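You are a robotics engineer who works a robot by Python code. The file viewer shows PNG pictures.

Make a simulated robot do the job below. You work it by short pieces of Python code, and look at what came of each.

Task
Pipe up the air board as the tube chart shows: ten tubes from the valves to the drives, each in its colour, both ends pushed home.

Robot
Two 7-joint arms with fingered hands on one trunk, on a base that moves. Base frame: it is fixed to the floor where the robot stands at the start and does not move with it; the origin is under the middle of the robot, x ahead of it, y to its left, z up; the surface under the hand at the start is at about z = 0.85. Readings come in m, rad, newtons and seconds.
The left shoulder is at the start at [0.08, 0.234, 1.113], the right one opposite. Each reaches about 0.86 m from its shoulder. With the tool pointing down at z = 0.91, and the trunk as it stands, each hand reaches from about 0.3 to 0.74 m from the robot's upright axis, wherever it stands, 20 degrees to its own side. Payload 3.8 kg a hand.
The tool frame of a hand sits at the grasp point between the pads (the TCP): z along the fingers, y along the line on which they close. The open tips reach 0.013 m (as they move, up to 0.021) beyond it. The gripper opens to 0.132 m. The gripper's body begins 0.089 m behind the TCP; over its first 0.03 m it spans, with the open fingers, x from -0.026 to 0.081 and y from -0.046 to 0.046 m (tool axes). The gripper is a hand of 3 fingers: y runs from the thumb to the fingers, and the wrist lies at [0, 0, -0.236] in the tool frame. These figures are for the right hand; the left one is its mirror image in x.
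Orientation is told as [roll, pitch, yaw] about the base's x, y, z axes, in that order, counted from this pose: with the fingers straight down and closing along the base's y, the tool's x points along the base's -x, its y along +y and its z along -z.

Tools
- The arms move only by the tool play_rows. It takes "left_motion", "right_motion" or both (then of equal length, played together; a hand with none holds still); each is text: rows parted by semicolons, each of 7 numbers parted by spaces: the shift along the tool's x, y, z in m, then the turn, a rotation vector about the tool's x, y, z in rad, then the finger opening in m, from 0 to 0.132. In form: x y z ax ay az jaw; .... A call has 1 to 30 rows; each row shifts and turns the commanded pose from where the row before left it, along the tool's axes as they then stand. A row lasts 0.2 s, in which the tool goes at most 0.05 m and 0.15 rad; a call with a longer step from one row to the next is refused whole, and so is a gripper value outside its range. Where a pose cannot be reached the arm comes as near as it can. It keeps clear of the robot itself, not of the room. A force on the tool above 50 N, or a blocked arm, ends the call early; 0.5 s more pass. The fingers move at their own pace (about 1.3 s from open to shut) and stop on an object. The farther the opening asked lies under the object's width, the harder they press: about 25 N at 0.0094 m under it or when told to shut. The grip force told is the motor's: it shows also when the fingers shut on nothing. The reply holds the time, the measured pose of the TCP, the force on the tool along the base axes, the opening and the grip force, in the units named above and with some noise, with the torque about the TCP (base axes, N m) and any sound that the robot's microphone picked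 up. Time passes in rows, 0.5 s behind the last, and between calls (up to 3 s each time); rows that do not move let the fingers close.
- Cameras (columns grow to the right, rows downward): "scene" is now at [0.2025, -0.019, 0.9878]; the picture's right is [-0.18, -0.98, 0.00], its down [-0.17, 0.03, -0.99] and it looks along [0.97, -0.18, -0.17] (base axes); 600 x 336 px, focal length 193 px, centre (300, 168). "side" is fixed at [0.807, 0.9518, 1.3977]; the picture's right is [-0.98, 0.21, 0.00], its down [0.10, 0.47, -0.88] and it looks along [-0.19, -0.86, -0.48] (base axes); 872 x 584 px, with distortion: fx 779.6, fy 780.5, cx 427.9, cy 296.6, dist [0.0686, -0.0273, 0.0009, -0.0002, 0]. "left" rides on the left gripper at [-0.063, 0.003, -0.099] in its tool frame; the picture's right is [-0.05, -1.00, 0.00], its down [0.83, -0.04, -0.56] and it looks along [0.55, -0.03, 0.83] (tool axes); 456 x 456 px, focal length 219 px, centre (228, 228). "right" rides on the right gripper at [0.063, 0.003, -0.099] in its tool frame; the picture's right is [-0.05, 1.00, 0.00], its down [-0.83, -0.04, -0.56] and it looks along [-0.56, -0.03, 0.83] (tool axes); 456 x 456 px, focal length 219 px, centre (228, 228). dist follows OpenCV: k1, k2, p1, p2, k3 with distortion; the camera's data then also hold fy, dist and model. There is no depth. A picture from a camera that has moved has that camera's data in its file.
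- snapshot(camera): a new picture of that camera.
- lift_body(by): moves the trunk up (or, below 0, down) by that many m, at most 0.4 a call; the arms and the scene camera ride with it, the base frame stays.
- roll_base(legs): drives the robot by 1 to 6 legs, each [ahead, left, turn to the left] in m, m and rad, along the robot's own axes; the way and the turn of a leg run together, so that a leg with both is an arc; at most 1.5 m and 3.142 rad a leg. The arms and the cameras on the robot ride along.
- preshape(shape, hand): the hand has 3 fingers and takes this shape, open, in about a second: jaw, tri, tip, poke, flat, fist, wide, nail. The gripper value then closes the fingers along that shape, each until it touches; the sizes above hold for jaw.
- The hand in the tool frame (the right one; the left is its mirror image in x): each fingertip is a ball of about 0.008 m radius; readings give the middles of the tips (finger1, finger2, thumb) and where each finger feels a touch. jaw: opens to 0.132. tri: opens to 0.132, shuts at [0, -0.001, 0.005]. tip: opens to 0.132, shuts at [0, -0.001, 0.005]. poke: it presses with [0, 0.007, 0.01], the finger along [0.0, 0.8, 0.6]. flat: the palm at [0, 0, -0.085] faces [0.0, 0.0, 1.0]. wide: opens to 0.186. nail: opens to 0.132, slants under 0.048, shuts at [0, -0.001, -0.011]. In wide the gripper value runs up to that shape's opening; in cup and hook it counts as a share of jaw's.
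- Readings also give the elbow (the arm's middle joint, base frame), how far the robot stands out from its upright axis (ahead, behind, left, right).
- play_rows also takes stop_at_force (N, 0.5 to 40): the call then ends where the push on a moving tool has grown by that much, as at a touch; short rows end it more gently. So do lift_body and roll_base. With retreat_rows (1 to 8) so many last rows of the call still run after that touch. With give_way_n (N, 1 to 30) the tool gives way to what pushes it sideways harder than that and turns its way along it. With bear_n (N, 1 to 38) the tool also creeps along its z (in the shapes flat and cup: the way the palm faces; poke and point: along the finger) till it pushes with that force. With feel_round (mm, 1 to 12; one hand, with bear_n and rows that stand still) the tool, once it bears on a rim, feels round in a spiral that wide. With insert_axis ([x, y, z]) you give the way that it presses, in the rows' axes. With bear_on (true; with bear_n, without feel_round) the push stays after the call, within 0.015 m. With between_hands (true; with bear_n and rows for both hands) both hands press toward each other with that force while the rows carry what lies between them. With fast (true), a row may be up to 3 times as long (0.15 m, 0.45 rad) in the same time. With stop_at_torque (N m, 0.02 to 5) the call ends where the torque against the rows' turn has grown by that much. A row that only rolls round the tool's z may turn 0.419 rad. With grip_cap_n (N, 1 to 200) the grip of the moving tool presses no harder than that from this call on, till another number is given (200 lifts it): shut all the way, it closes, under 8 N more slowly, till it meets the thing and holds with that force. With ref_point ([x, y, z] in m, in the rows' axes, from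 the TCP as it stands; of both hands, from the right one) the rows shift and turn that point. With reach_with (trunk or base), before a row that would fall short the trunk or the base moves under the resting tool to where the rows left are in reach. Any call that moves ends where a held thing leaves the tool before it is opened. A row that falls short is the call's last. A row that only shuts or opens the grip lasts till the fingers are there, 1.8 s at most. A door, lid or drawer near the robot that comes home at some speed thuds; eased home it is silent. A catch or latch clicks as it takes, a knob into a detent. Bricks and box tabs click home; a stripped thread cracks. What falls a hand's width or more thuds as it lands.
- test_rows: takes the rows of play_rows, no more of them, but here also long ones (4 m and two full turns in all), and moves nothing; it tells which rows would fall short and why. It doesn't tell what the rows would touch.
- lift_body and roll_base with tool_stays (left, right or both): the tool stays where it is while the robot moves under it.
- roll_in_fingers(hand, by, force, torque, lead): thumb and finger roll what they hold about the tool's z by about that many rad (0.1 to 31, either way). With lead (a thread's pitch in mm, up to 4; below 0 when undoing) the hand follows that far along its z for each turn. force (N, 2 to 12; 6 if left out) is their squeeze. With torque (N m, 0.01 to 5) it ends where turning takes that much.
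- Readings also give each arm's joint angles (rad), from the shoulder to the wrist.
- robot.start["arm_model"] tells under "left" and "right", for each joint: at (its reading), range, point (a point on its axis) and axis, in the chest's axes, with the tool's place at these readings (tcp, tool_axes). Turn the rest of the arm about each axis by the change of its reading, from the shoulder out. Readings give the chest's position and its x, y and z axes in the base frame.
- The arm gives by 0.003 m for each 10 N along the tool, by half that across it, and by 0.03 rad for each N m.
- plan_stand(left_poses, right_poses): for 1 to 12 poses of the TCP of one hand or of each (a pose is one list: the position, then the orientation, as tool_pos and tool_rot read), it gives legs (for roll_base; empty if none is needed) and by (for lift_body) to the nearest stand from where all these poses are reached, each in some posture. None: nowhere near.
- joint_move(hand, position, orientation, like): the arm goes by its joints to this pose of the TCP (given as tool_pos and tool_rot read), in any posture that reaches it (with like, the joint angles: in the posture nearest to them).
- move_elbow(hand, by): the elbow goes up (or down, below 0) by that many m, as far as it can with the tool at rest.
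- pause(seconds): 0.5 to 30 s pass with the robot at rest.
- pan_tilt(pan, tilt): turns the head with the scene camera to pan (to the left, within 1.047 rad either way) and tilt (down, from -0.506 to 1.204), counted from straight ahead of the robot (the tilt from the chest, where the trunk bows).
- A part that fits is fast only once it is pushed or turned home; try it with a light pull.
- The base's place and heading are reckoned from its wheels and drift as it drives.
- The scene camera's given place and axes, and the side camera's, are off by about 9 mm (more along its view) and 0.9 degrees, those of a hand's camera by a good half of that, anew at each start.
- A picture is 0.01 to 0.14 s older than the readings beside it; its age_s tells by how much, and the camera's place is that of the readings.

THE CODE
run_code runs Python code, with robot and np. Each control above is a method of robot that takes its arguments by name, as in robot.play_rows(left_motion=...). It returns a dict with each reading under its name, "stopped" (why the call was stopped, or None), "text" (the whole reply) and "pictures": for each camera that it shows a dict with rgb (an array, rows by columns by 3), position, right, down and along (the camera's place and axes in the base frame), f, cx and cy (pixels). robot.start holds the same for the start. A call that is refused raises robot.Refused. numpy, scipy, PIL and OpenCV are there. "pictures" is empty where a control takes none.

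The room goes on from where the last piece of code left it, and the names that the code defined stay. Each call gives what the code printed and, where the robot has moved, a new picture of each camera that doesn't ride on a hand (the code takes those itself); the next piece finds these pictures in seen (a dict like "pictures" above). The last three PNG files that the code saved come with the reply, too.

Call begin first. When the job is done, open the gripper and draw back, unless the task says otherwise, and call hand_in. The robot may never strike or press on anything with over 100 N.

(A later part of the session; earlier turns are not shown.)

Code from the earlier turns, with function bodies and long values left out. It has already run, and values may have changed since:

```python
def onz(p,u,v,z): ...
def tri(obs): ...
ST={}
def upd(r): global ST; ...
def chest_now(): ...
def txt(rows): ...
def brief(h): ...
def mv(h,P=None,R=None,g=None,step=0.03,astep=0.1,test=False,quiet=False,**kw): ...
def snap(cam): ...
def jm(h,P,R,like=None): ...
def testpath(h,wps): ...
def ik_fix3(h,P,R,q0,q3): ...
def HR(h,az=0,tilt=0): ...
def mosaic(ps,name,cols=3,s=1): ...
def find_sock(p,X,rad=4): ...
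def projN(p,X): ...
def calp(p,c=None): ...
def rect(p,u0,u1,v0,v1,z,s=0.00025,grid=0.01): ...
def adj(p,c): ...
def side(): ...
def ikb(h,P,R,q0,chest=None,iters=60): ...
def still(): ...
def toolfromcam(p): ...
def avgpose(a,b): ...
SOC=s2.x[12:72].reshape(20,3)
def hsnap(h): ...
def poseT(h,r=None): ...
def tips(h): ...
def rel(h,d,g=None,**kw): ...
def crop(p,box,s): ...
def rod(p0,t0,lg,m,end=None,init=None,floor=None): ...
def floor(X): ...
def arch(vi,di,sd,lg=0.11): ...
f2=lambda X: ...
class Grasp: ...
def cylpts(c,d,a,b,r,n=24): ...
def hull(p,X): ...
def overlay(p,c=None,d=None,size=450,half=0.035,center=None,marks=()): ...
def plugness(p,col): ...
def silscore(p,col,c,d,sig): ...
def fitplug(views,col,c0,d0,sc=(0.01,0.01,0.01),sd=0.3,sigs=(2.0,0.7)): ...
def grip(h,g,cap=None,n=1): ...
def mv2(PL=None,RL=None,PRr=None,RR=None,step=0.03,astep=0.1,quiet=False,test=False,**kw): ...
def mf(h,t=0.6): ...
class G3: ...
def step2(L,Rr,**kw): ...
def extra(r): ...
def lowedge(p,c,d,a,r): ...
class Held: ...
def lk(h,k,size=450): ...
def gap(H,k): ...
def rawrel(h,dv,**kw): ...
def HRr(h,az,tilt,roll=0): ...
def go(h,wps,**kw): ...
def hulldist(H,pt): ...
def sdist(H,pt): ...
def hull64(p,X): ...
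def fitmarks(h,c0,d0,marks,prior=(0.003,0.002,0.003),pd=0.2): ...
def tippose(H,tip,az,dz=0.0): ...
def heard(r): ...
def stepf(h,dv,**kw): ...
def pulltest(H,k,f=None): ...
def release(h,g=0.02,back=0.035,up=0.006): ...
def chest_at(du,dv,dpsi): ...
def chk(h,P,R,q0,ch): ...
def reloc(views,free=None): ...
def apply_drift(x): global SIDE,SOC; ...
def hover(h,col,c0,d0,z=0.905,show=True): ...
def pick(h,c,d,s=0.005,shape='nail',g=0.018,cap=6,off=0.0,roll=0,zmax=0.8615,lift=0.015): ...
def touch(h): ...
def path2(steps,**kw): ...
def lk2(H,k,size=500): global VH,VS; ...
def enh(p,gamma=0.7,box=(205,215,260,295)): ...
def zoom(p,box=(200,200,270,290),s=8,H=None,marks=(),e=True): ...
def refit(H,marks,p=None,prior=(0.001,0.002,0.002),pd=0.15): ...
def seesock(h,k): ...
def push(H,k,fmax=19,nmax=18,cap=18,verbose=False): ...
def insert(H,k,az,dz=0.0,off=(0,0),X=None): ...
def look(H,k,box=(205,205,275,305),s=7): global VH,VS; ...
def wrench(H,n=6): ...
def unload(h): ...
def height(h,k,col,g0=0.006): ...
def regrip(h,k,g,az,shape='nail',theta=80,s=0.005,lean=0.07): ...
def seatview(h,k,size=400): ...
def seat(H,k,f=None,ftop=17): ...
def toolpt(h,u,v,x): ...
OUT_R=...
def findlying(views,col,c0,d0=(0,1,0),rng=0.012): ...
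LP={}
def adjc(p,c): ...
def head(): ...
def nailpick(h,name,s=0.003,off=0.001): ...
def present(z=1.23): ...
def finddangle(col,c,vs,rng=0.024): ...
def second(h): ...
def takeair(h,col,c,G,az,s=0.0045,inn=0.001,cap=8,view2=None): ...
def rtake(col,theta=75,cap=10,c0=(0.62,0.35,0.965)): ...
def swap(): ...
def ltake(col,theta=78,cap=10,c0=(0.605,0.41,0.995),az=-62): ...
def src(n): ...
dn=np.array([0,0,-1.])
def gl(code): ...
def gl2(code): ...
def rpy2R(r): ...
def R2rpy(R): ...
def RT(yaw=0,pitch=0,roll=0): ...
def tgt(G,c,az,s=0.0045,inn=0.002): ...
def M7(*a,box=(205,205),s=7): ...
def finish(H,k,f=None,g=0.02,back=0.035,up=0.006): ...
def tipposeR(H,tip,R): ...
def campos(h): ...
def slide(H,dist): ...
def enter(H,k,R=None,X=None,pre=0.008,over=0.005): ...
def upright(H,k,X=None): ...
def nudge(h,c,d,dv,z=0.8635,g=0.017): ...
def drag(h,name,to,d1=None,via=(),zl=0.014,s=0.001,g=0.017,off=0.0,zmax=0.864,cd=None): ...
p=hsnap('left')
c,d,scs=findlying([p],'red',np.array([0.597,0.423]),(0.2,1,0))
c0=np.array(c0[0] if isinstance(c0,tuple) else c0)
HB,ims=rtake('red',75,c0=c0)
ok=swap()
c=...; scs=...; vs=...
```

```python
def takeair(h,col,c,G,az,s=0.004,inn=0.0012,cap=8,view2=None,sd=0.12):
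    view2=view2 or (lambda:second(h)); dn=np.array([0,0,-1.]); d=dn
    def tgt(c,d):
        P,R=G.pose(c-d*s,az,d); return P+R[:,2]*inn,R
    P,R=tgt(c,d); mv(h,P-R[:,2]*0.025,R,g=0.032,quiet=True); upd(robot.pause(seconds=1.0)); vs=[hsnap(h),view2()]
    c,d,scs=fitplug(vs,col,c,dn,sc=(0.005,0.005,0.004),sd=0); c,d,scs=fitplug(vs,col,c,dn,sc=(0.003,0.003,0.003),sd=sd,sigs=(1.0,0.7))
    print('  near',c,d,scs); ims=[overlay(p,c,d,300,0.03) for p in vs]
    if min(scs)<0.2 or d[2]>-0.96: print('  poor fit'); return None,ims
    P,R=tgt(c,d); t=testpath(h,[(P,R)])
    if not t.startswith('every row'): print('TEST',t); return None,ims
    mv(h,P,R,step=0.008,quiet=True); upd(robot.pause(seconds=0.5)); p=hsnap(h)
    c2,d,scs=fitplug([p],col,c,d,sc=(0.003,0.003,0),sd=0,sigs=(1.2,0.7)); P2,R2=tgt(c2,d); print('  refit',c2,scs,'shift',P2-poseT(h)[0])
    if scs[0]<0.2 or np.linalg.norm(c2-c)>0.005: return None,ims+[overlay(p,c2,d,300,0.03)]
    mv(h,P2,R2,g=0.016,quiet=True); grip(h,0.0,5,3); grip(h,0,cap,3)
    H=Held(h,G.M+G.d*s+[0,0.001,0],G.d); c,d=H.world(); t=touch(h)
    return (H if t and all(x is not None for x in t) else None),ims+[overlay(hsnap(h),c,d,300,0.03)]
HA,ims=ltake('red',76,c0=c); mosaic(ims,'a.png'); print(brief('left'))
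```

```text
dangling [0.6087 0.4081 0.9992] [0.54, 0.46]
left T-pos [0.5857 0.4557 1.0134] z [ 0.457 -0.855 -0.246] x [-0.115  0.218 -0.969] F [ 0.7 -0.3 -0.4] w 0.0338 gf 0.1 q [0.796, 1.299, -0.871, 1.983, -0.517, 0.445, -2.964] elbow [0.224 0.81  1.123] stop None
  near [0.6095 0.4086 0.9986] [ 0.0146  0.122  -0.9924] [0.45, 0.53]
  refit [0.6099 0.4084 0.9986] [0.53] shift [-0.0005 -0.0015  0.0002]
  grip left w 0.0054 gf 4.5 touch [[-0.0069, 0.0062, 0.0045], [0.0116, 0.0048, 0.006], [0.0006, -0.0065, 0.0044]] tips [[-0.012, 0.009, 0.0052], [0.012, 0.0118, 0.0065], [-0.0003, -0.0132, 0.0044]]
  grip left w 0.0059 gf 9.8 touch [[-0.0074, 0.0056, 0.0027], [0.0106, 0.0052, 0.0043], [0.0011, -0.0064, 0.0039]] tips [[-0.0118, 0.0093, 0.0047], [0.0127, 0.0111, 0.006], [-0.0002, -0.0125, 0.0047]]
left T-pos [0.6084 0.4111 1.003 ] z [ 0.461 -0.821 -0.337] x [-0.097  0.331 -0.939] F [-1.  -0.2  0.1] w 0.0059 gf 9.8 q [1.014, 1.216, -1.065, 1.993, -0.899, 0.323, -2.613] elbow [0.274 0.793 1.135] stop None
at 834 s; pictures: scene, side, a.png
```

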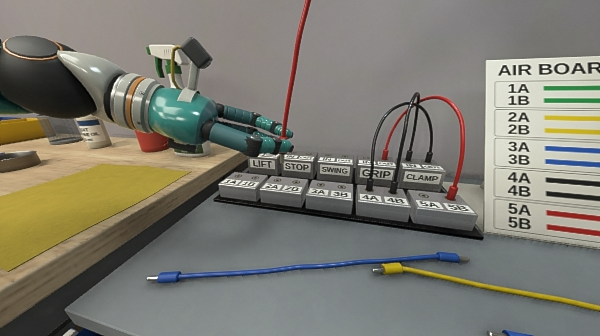

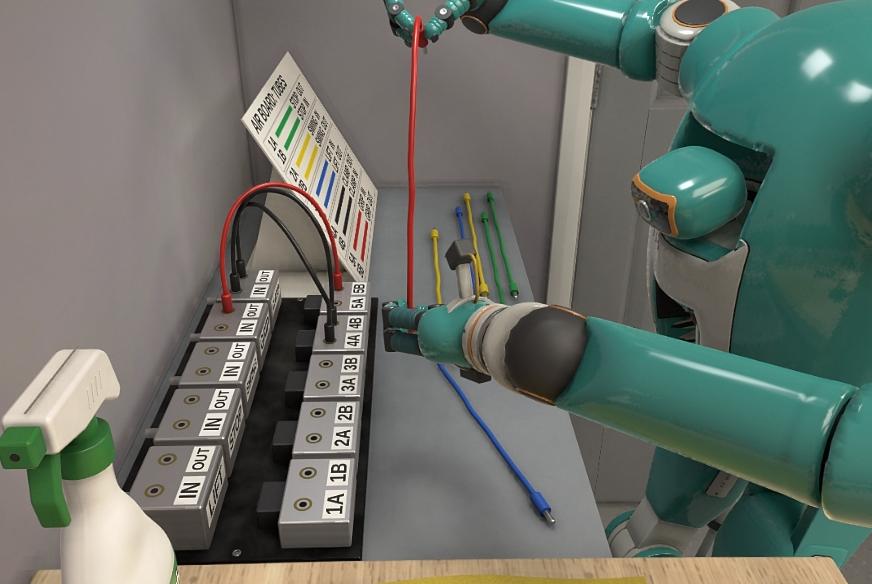

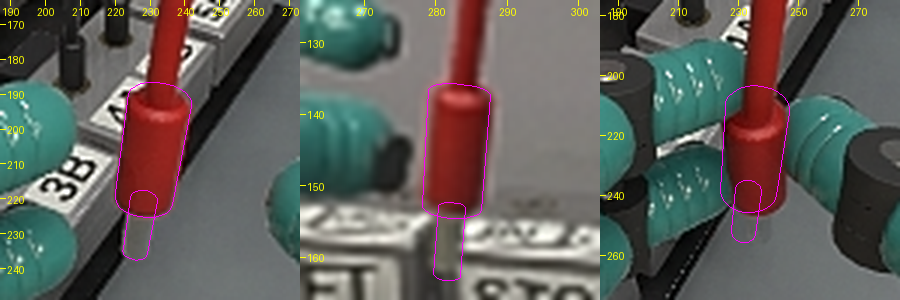

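```python
k=16
r=path2([(([0.59,0.48,1.07],HR('left',-66,62)),([0.605,0.26,1.18],HR('right',70,52))),
         (([0.59,0.53,1.15],HR('left',-72,55)),([0.61,0.29,1.09],HR('right',60,58))),
         (([0.62,0.53,1.20],HR('left',-70,45)),([0.66,0.37,1.02],HR('right',25,45))),
         (([0.70,0.56,1.19],HR('left',-65,40)),([0.76,0.40,1.02],HR('right',-10,48)))],step=0.02,astep=0.08)
for az in(-40,-35,-30,-25):
    P,R=tippose(HB,SOC[k]+[0,0,-0.022],az); print(az,ikb('right',P,R,[1.5,0,-1.9,0.58,-2.5,1.6,0.4]))
mosaic([zoom(hsnap('right'),(205,195,275,285),6,H=HB),zoom(hsnap('left'),(205,195,275,285),6,H=HA)],'a.png')
```

```text
left T-pos [0.6993 0.5599 1.1913] z [ 0.275 -0.577 -0.769] x [-0.329  0.695 -0.64 ] F [0.1 0.8 0.5] w 0.0059 gf 9.8 q [1.705, 1.105, -1.079, 1.14, -0.969, 1.44, -2.4] elbow [0.357 0.736 1.273] stop None
right T-pos [0.7593 0.4004 1.02  ] z [ 0.727 -0.131 -0.674] x [ 0.664 -0.118  0.739] F [-0.1 -0.2 -0.7] w 0.0082 gf 6.4 q [1.669, 0.304, -1.278, 1.309, -2.433, 1.663, 0.103] elbow [0.547 0.134 1.185] stop None
[[-0.0074, 0.0052, 0.003], [0.0112, 0.0042, 0.0052], [0.0003, -0.0066, 0.0029]] [[0.0061, 0.0054, 0.0047], [-0.0112, 0.0068, 0.0054], [0.0, -0.0055, 0.0035]]
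-40 (array([ 1.5488, -0.0527, -1.8528,  0.4663, -2.5019,  1.5582,  0.4629]), np.float64(6.910823501614444e-07), np.float64(1.8130426251443208e-06), array([0.491 , 0.2152, 1.1023]))
-35 (array([ 1.5874,  0.0793, -1.8808,  0.7533, -2.5123,  1.5905,  0.549 ]), np.float64(1.9877700921066003e-13), np.float64(1.999646184082498e-12), array([0.5164, 0.1848, 1.1227]))
-30 (array([ 1.6244,  0.1598, -1.9337,  0.9342, -2.5123,  1.572 ,  0.6124]), np.float64(6.525000912438293e-12), np.float64(6.553325601000218e-11), array([0.5296, 0.1658, 1.1398]))
-25 (array([ 1.6667,  0.2183, -2.0008,  1.0748, -2.5123,  1.5308,  0.6742]), np.float64(8.439214190326155e-11), np.float64(8.220775417443935e-10), array([0.5381, 0.1525, 1.157 ]))
at 841 s; pictures: scene, side, a.png
```

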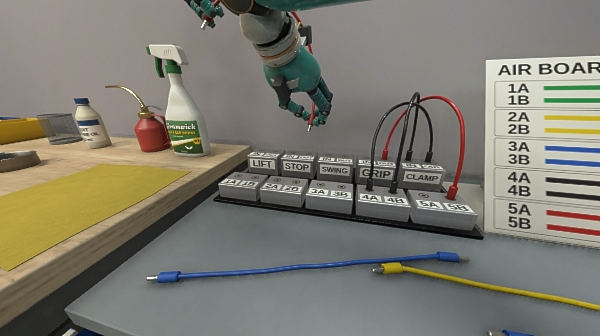

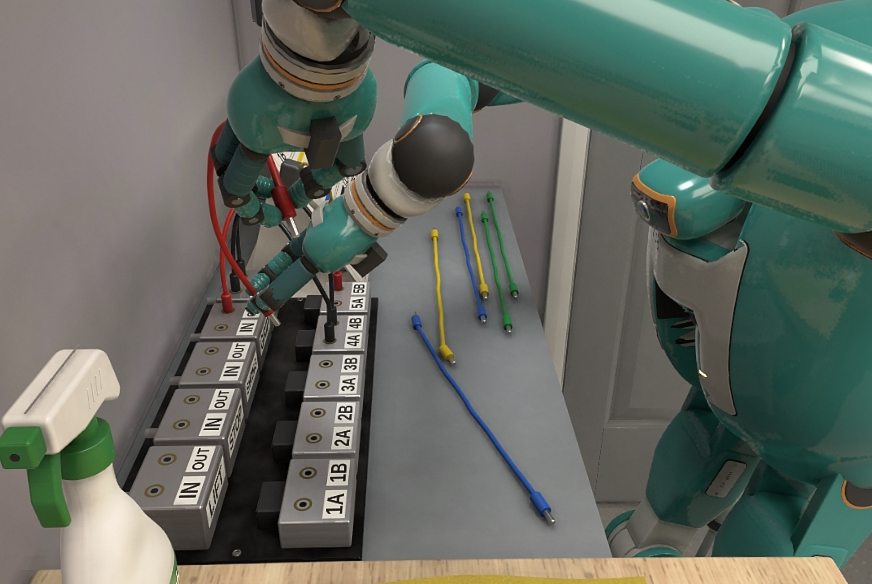

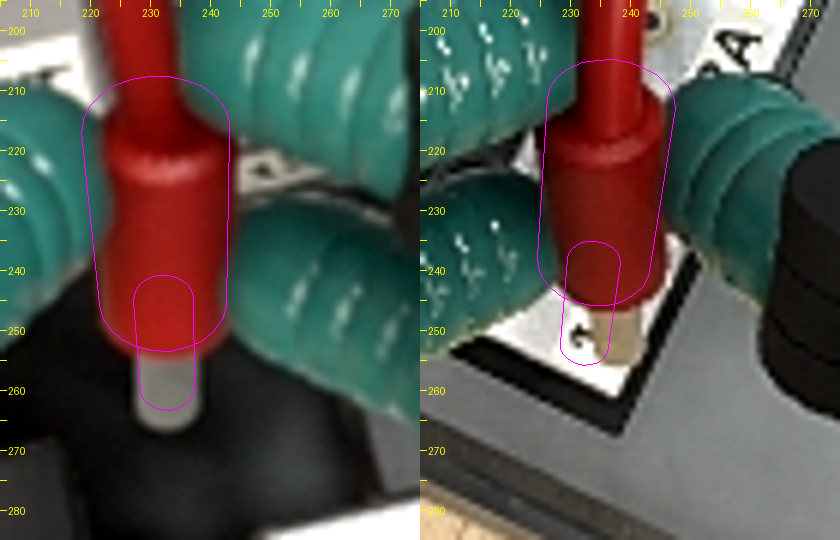

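```python
VH=hsnap('right')
refit(HB,M7(('s',100,315),('s',165,361),('s',232,315),('s',237,150),('s',103,150),('p',135,400),('p',166,433),('p',201,400),box=(205,195),s=6),prior=(0.002,0.002,0.001))
az=-34
r=path2([(([0.76,0.53,1.19],HR('left',-60,38)),([0.81,0.33,0.99],HR('right',-32,62))),
         (([0.79,0.46,1.17],HR('left',-60,38)),tippose(HB,SOC[k]+[0,0,0.016],az))],step=0.02,astep=0.08)
upd(robot.pause(seconds=0.5)); look(HB,k)
```

```text
held c [-0.0049  0.0008  0.005 ] d [-0.988  -0.0326  0.1513] res [ 0.3  0.4 -0.2  0.7 -0.2  1.3  0.3  0.1 -1.4 -1.9  1.3 -0.4  2.1]
left T-pos [0.7902 0.459  1.1679] z [ 0.309 -0.534 -0.787] x [-0.392  0.682 -0.617] F [0.7 0.8 1.1] w 0.0057 gf 10.0 q [1.82, 0.714, -1.157, 0.768, -1.087, 1.363, -2.342] elbow [0.431 0.63  1.272] stop None
right T-pos [0.8379 0.2817 0.9599] z [ 0.821 -0.551 -0.15 ] x [ 0.14  -0.06   0.988] F [0.9 0.3 0.2] w 0.0081 gf 6.9 q [1.691, 0.101, -2.016, 0.869, -2.443, 1.648, 0.592] elbow [0.519 0.189 1.15 ] stop None
[[-0.0086, 0.006, 0.0033], [0.0111, 0.0051, 0.0055], [0.0006, -0.0056, 0.0032]] [[0.0074, 0.0049, 0.0052], [-0.0116, 0.0055, 0.005], [0.0002, -0.005, 0.0039]]
[[0.0053, 0.0056, 0.0056], [-0.0109, 0.0059, 0.0046], [0.0, -0.0048, 0.0038]]
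at 844 s; pictures: scene, side, a.png
```

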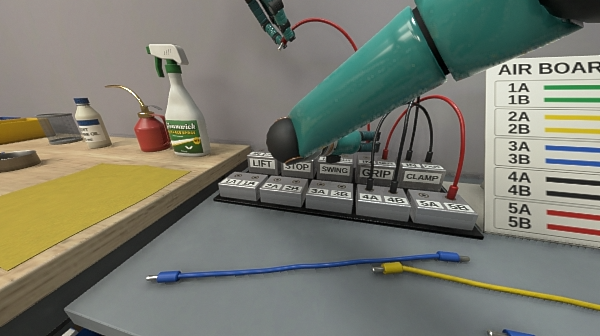

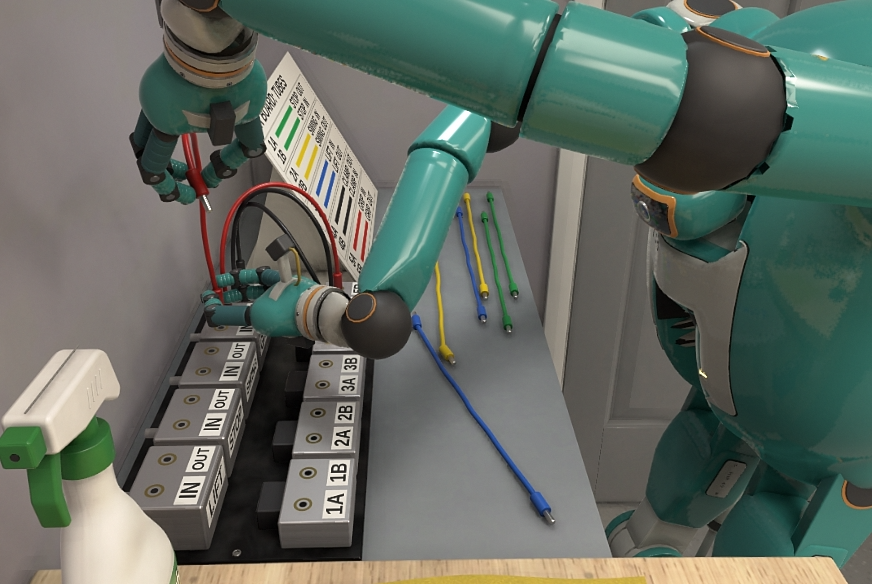

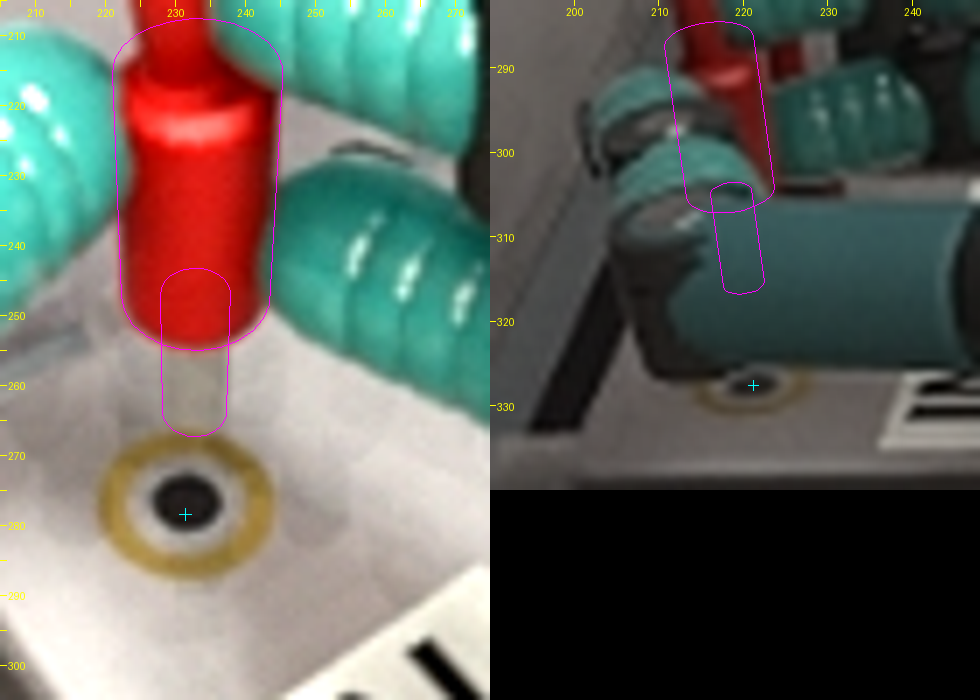

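```python
ok,f=insert(HB,k,az)
if ok: finish(HB,k,f); mosaic([seatview('right',k),hsnap('right')['rgb']],'a.png')
else: look(HB,k)
```

```text
socket seen off by [ 0.0014 -0.0012]
  aim err [-0.0003 -0.0004  0.0007]
  first stop gap 0.0156
  on the rim
  push (gap mm:N) 15.2:4 15.4:9 [-0.3  0.1  8.5] [[0.0069, 0.005, 0.0046], [-0.0103, 0.0057, 0.0059], [-0.0004, -0.006, 0.0038]]
[[0.0069, 0.005, 0.0046], [-0.0103, 0.0057, 0.0059], [-0.0004, -0.006, 0.0038]]
at 849 s; pictures: scene, side, a.png
```

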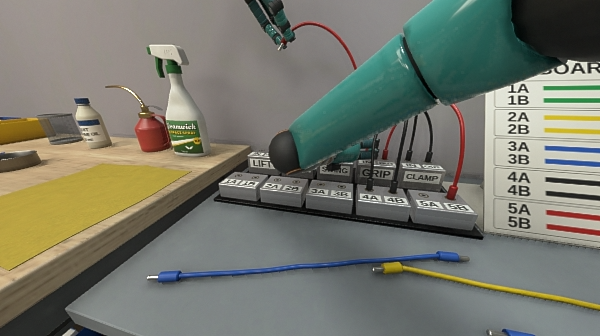

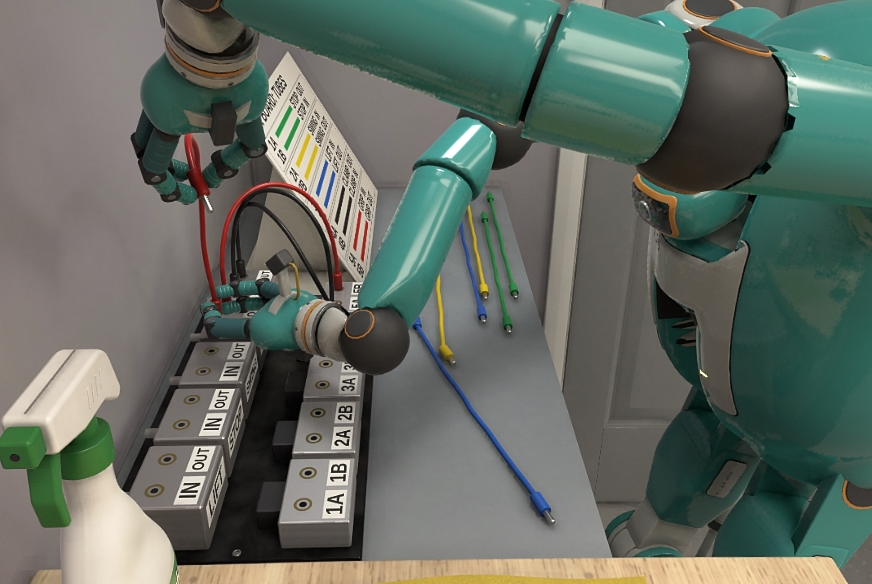

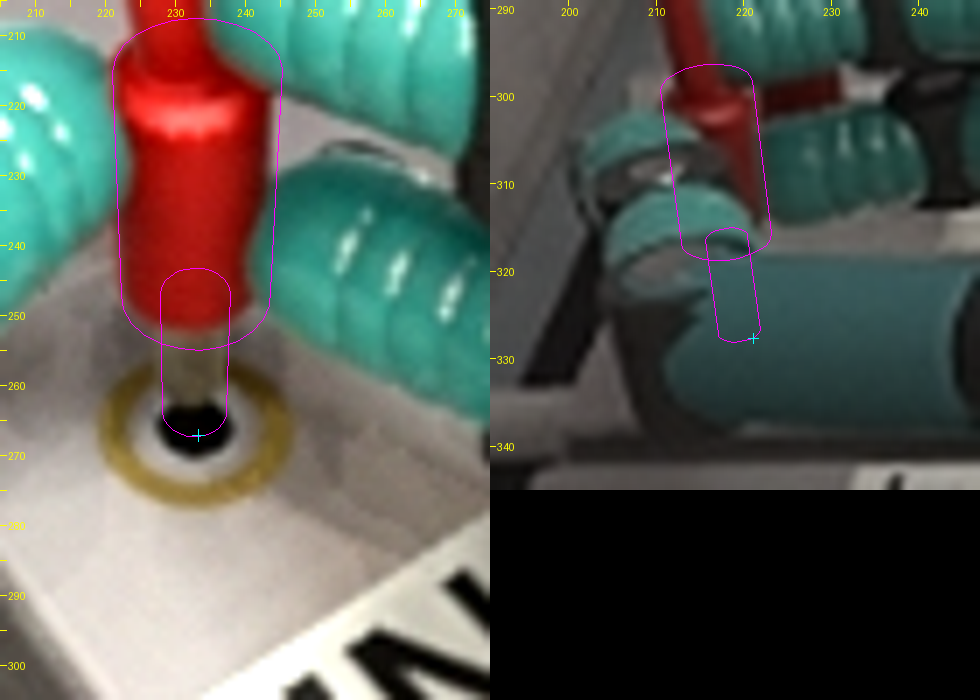

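```python
rawrel('right',[0,0,0.008]); upd(robot.pause(seconds=0.6)); print(gap(HB,k)); look(HB,k)
```

```text
0.01914661038087384
[[0.0061, 0.0044, 0.0053], [-0.0102, 0.0061, 0.0065], [0.0004, -0.0059, 0.0054]]
at 850 s; pictures: scene, side, a.png
```

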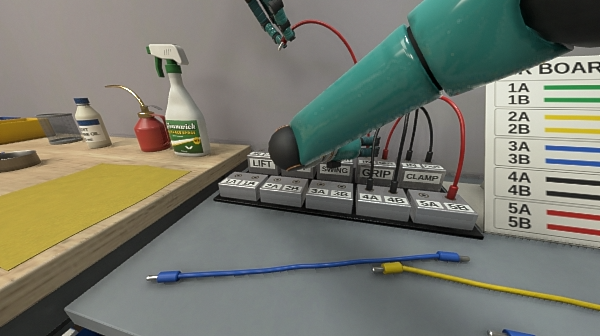

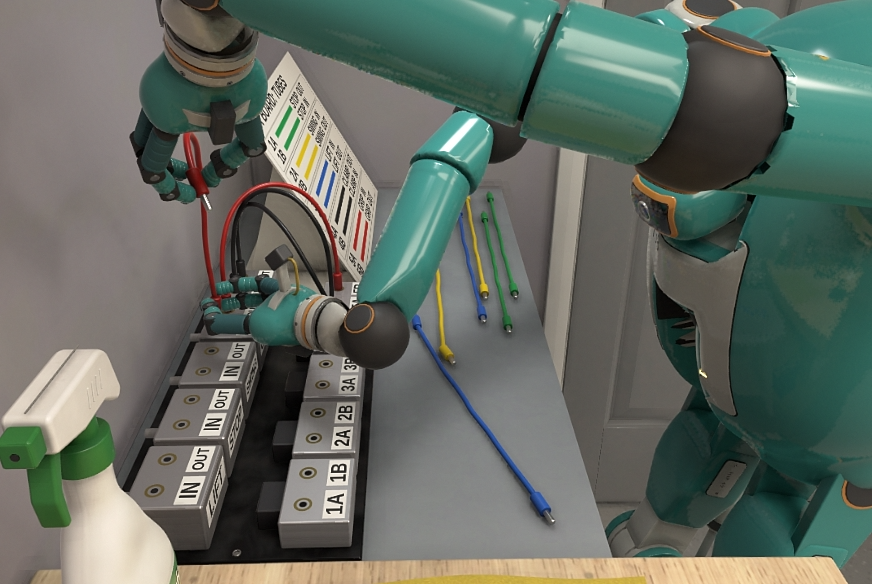

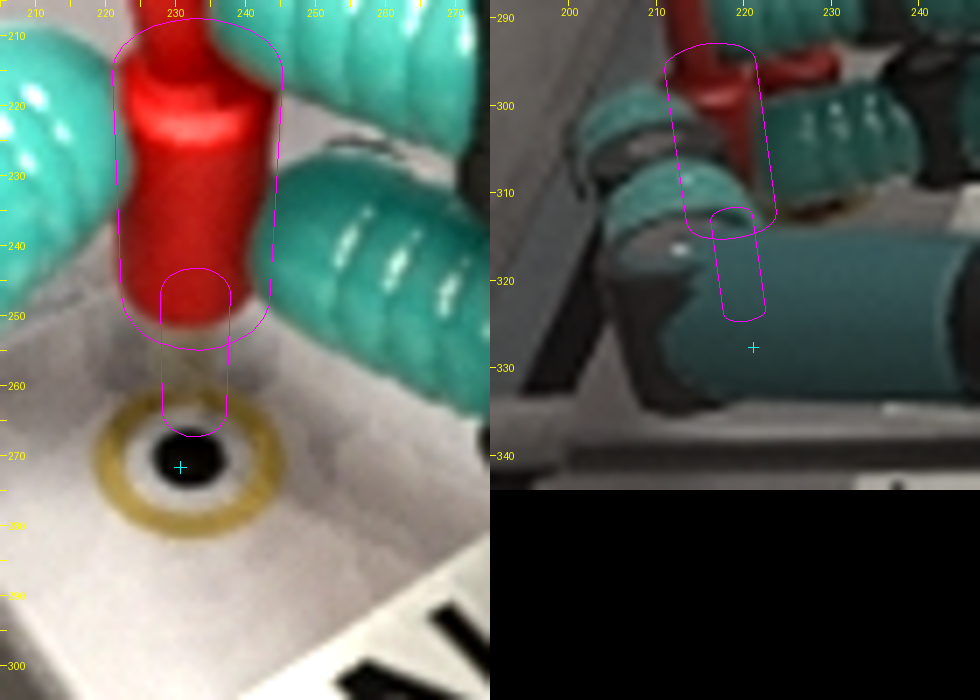

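```python
refit(HB,M7(('s',183,328),('s',120,282),('s',250,282),('s',112,90),('s',276,95),('p',155,370),('p',186,402),('p',217,370)),prior=(0.001,0.002,0.0015),pd=0.25)
P,R=tippose(HB,SOC[k]+[0,0,0.012],az); go('right',[(P,R)],step=0.005,astep=0.04); upd(robot.pause(seconds=0.5))
ims=enter(HB,k,R,over=0.002); mosaic(ims,'a.png')
```

```text
held c [-0.0046  0.0003  0.0069] d [-0.9725 -0.0488  0.2276] res [-0.  -0.2 -1.3 -0.3 -0.1  0.5 -1.  -2.5 -0.6 -0.1 -0.7  0.3  0.3]
right T-pos [0.8365 0.2819 0.9554] z [ 0.806 -0.546 -0.229] x [ 0.217 -0.088  0.972] F [-0.   0.2  0.1] w 0.0062 gf 6.4 q [1.703, 0.126, -1.977, 0.892, -2.398, 1.621, 0.552] elbow [0.525 0.184 1.16 ] stop None
  socket seen off by [ 0.0003 -0.0012]
  aim err [-0.0003  0.0013  0.0016]
  stopped False tip-X [0.0016 0.0016 0.0005] F [-0.4 -0.2  0.4]
at 855 s; pictures: scene, side, a.png
```

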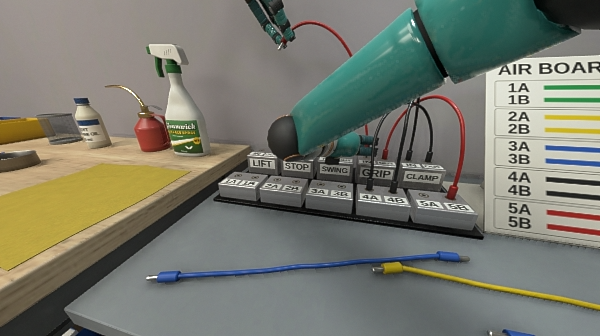

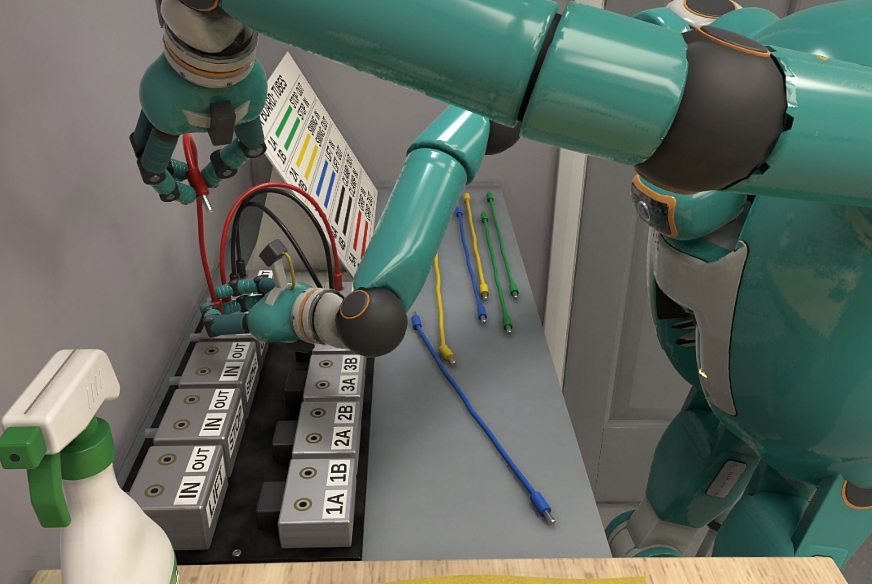

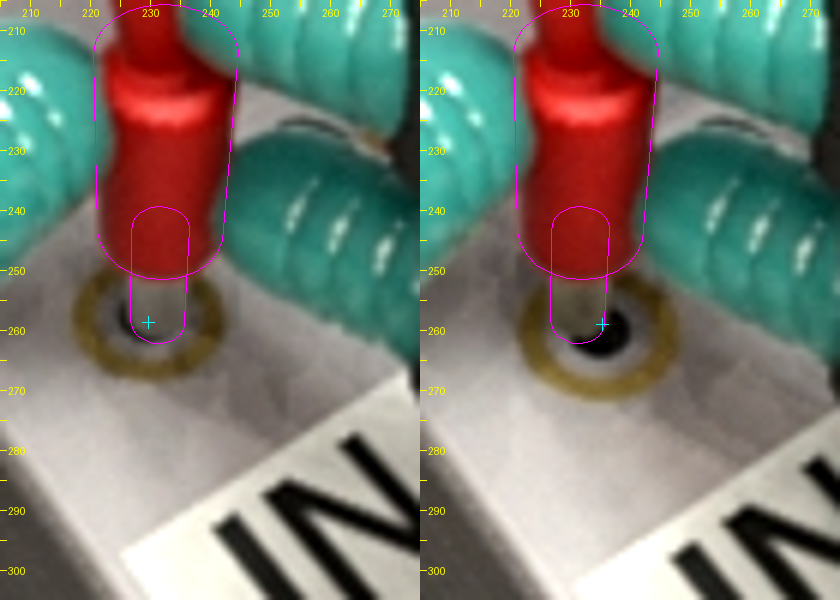

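```python
def tippx(H,p):
    P,R=p['tool']; return projN(p,P+R@(H.M+H.d*0.027))[0]
p=hsnap('right'); tp=tippx(HB,p); print(tp)
dv=onz(p,235.0,260.3,SOC[k][2])-onz(p,tp[0],tp[1]-0.5,SOC[k][2]); print(dv)
rawrel('right',dv); upd(robot.pause(seconds=0.5)); p1=hsnap('right')
mosaic([zoom(p,(205,205,275,305),6,H=HB) for p in(p,p1)],'a.png'); print(gap(HB,k))
```

```text
[231.3026 258.5081]
[-0.0027 -0.0009  0.    ]
0.014883226960656692
at 856 s; pictures: scene, side, a.png
```

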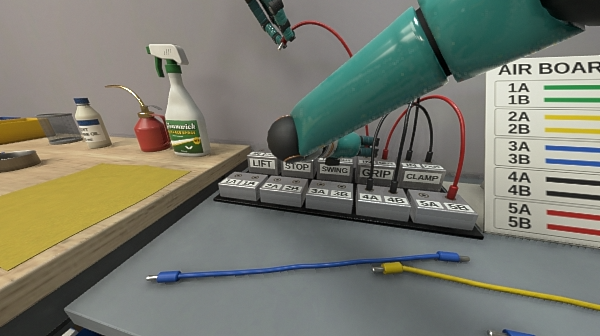

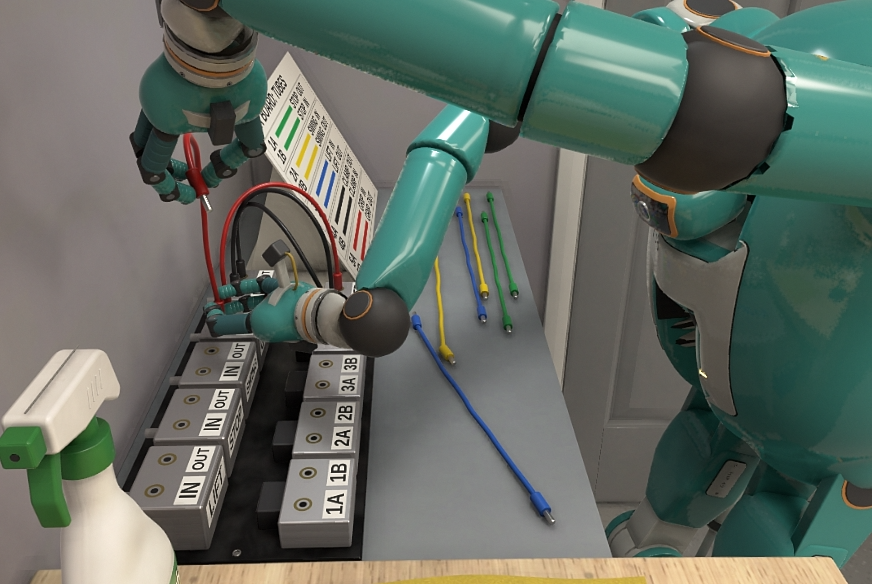

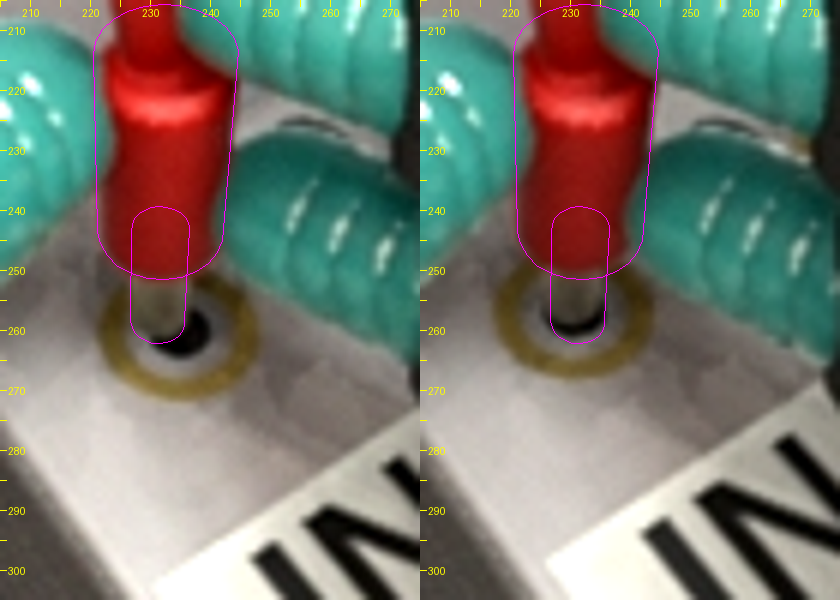

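```python
R=poseT('right')[1]; fw=np.array([R[0,2],R[1,2],0]); fw/=np.linalg.norm(fw)
rawrel('right',-fw*0.0007)
rows=[np.r_[R.T@np.array([0,0,-0.001]),0,0,0,0]]*6
r=upd(robot.play_rows(right_motion=txt(rows),stop_at_force=2.5)); print(r['stopped'],gap(HB,k),mf('right'))
look(HB,k)
```

```text
stopped in row 6 (right hand): the force on the tool changed by as much as was asked; the commanded pose now lies on the row's line, as far along as the tool got 0.01095759994415546 [ 0.6795 -0.1243  0.77  ]
[[0.0062, 0.0056, 0.0064], [-0.0108, 0.0047, 0.0059], [-0.0003, -0.0059, 0.0055]]
at 859 s; pictures: scene, side, a.png
```

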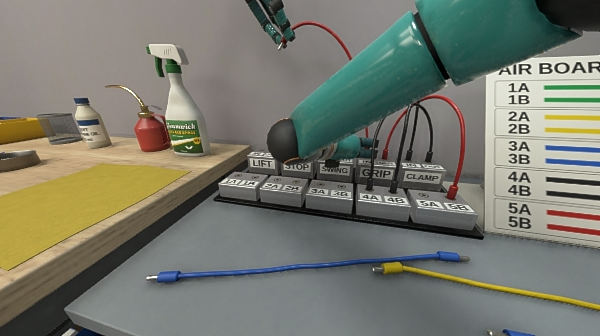

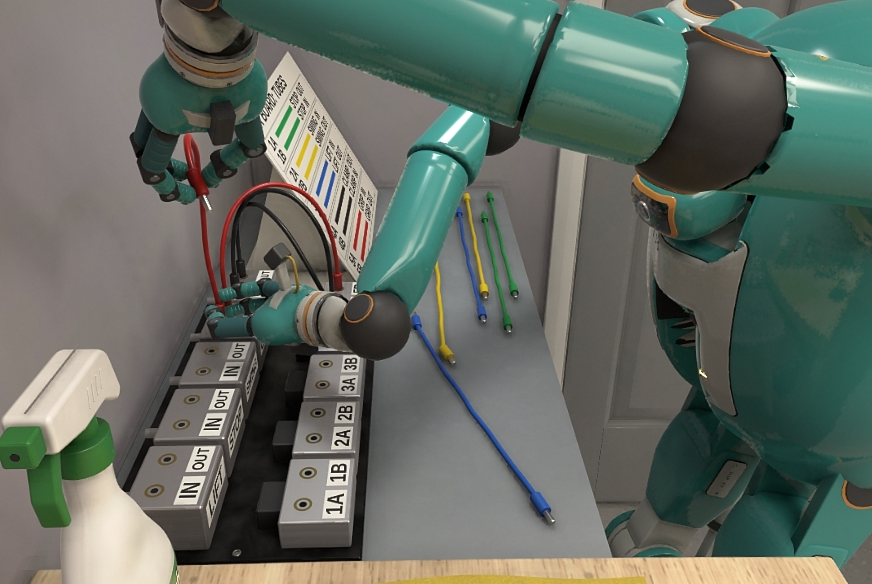

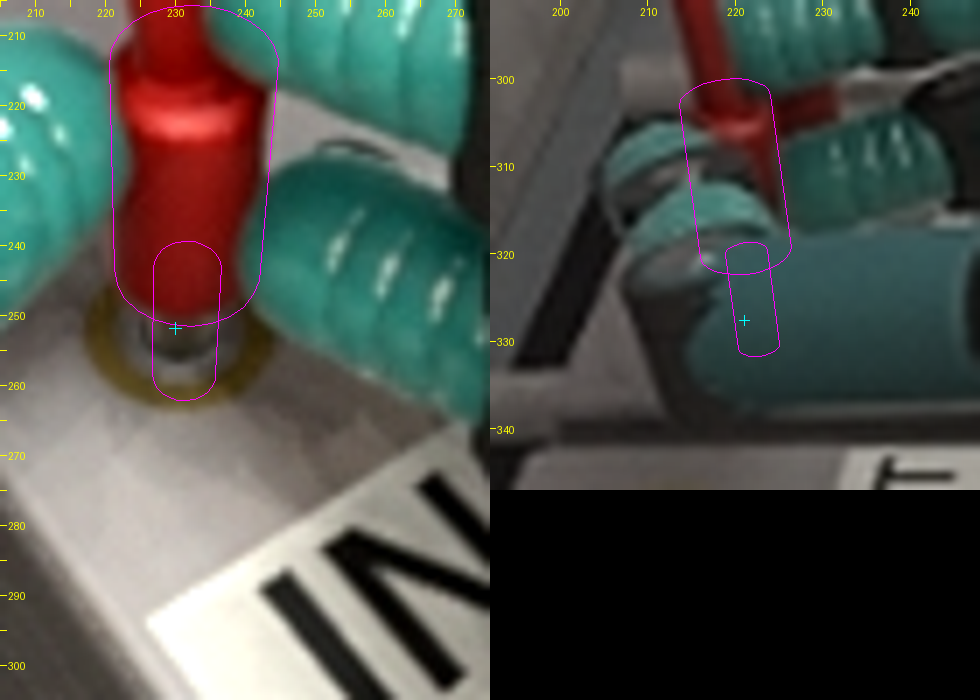

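```python
upright(HB,k,SOC[k]+[0.0005,-0.0012,0])
ok,f=push(HB,k)
if ok: finish(HB,k,f); mosaic([seatview('right',k),hsnap('right')['rgb']],'a.png')
else: look(HB,k)
```

```text
upright by [ 0.002  -0.0013  0.    ] [-0.2  0.2  2.7] gap 0.0120
   ['heard: snap']
  push (gap mm:N) 9.9:4 7.7:3 6.1:6 5.1:9 3.9:11 1.6:11 0.1:11 [ 0.6 -0.1 11.2] [[0.0072, 0.0042, 0.0059], [-0.012, 0.0062, 0.0063], [-0.0003, -0.0051, 0.0057]]
  pull [ 0.1  0.2 -4.6] rise 0.0006
  seat 0.5:6 0.7:9 0.5:13 0.4:15 [[0.0065, 0.0053, 0.0065], [-0.0117, 0.0059, 0.0068], [-0.0001, -0.0056, 0.0049]]
right T-pos [0.8088 0.3011 0.9433] z [ 0.811 -0.539 -0.228] x [ 0.216 -0.087  0.972] F [-0.9  0.2  0.3] w 0.0206 gf 0.0 q [1.702, 0.086, -1.974, 0.937, -2.391, 1.684, 0.599] elbow [0.519 0.192 1.155] stop None
at 882 s; pictures: scene, side, a.png
```

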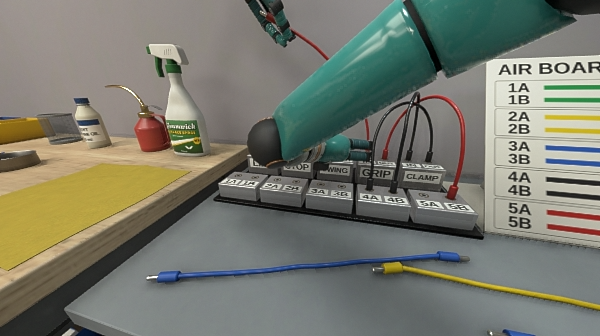

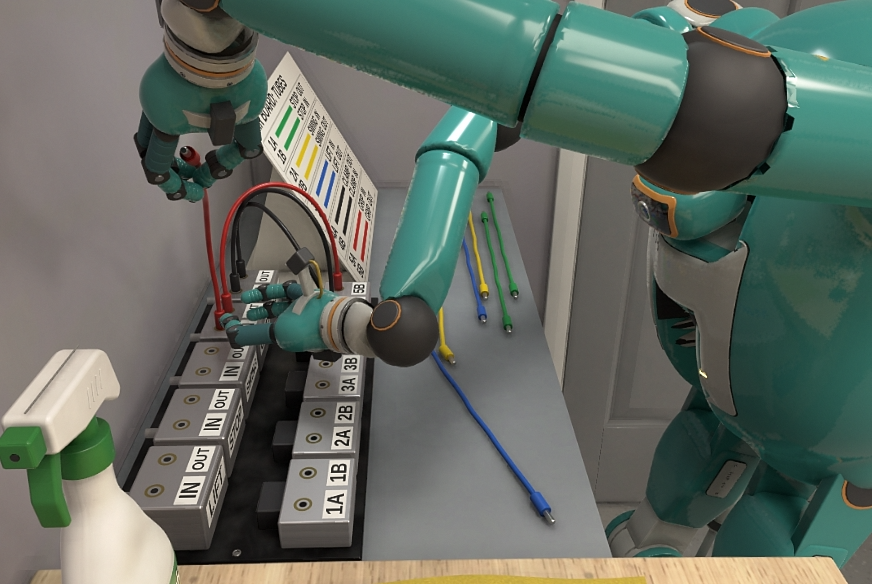

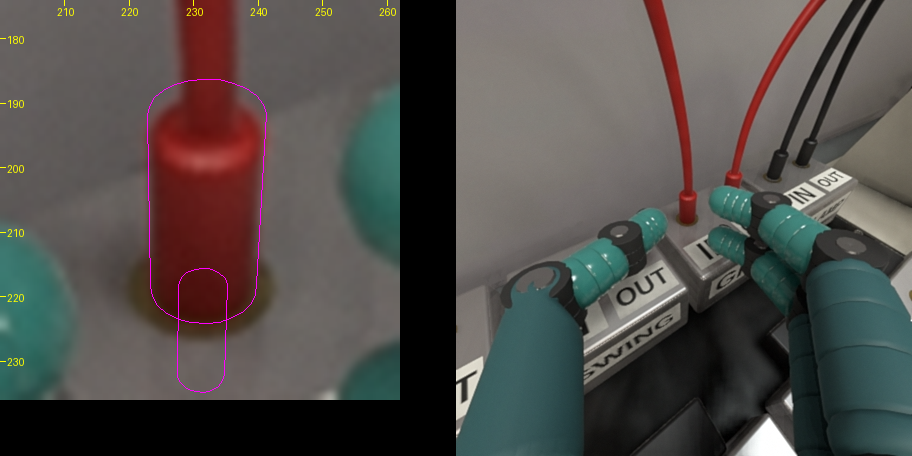

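```python
print(brief('left'),touch('left'),ST['left_fingertips'])
p=hsnap('left'); vs=[p,side(),head()]
mosaic([p['rgb'],crop(p,(170,150,320,300),3),crop(vs[1],(130,100,280,250),3),crop(vs[2],(230,0,330,100),4.5)],'a.png',cols=2)
```

```text
left T-pos [0.7902 0.4609 1.1676] z [ 0.309 -0.536 -0.786] x [-0.391  0.682 -0.619] F [ 0.5 -0.8  0.1] w 0.0 gf 4.8 q [1.819, 0.716, -1.157, 0.768, -1.086, 1.363, -2.344] elbow [0.435 0.633 1.275] stop None None [[-0.0114, 0.0038, 0.0042], [0.0112, 0.0047, 0.0048], [0.0002, -0.0059, 0.0011]]
at 882 s; pictures: a.png
```

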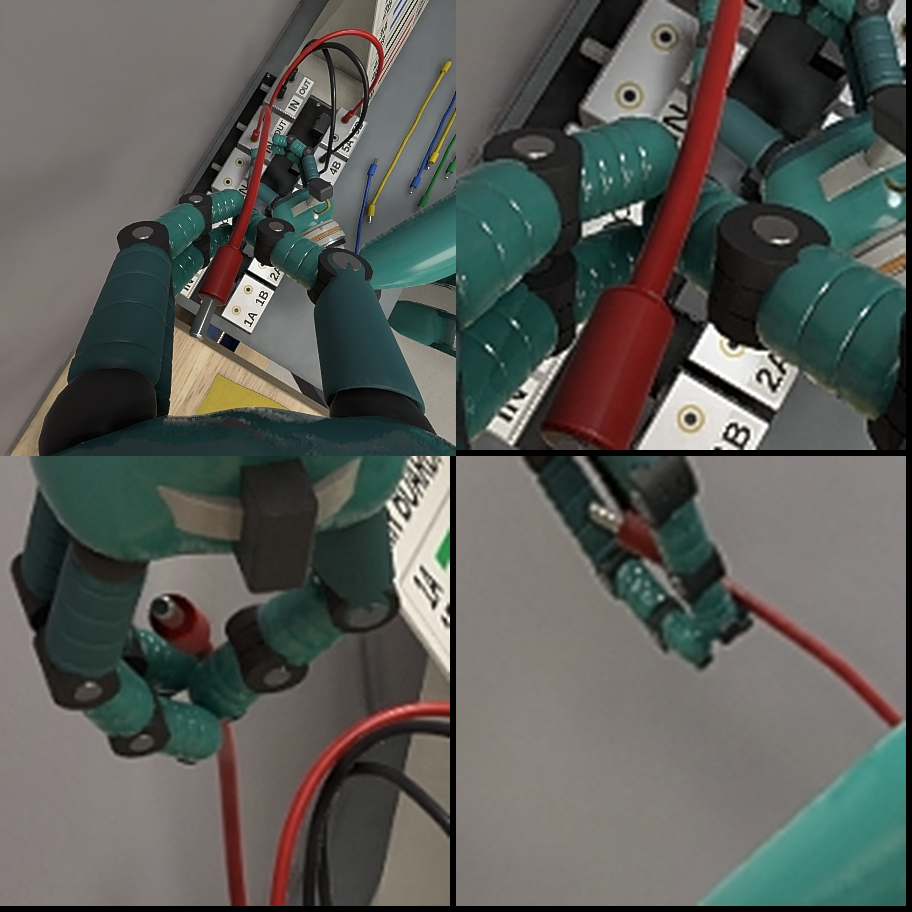

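```python
r=go('right',[([0.77,0.33,0.98],HR('right',-30,65)),([0.71,0.37,1.0],HR('right',-15,48)),([0.63,0.33,1.04],HR('right',10,35)),OUT_R[-1]])
r=go('left',[([0.76,0.44,1.14],HR('left',-58,22)),([0.72,0.42,1.09],HR('left',-50,12))],step=0.012,astep=0.06)
upd(robot.pause(seconds=1)); mosaic([hsnap('left')],'a.png')
```

```text
right T-pos [0.6107 0.0919 1.1303] z [ 0.319  0.119 -0.94 ] x [0.883 0.322 0.341] F [ 0.3 -0.4  0.7] w 0.0206 gf 0.0 q [1.874, 1.587, -1.281, 2.201, -1.363, 1.429, -0.667] elbow [ 0.416 -0.21   1.316] stop None
left T-pos [0.7198 0.4205 1.0895] z [ 0.137 -0.16  -0.978] x [-0.631  0.747 -0.211] F [0.2 0.7 0. ] w 0.0 gf 4.9 q [1.892, 0.682, -1.386, 1.131, -1.267, 1.449, -1.785] elbow [0.434 0.618 1.288] stop None
at 890 s; pictures: scene, side, a.png
```

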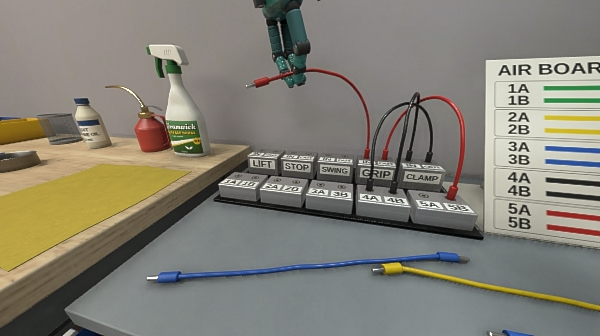

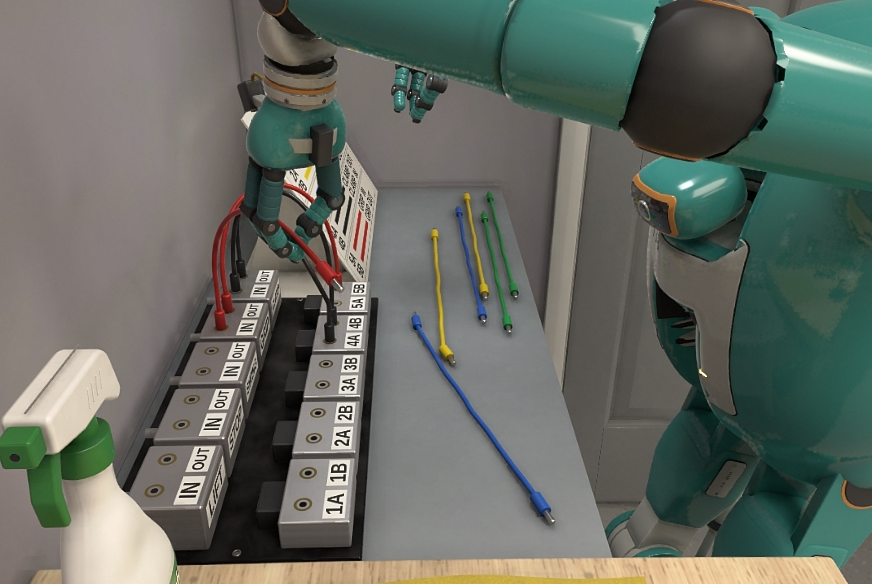

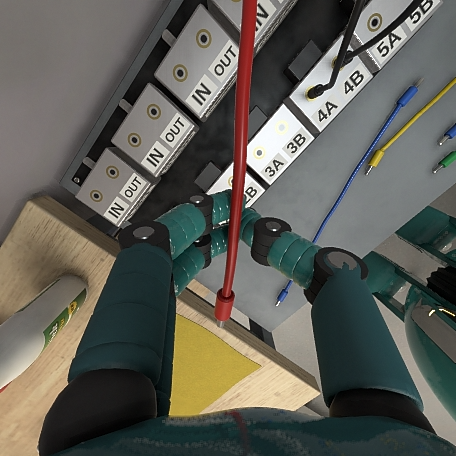

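```python
r=go('left',[([0.70,0.385,1.05],HR('left',-36,12)),([0.68,0.36,1.01],HR('left',-26,12))],step=0.01,astep=0.06)
upd(robot.pause(seconds=1)); mosaic([hsnap('left')],'a.png')
```

```text
left T-pos [0.6798 0.3603 1.011 ] z [ 0.182 -0.088 -0.979] x [-0.879  0.431 -0.202] F [-0.6  0.1  0.5] w 0.0 gf 4.7 q [1.864, 0.639, -1.497, 1.438, -1.417, 1.269, -1.044] elbow [0.444 0.606 1.273] stop None
at 894 s; pictures: scene, side, a.png
```

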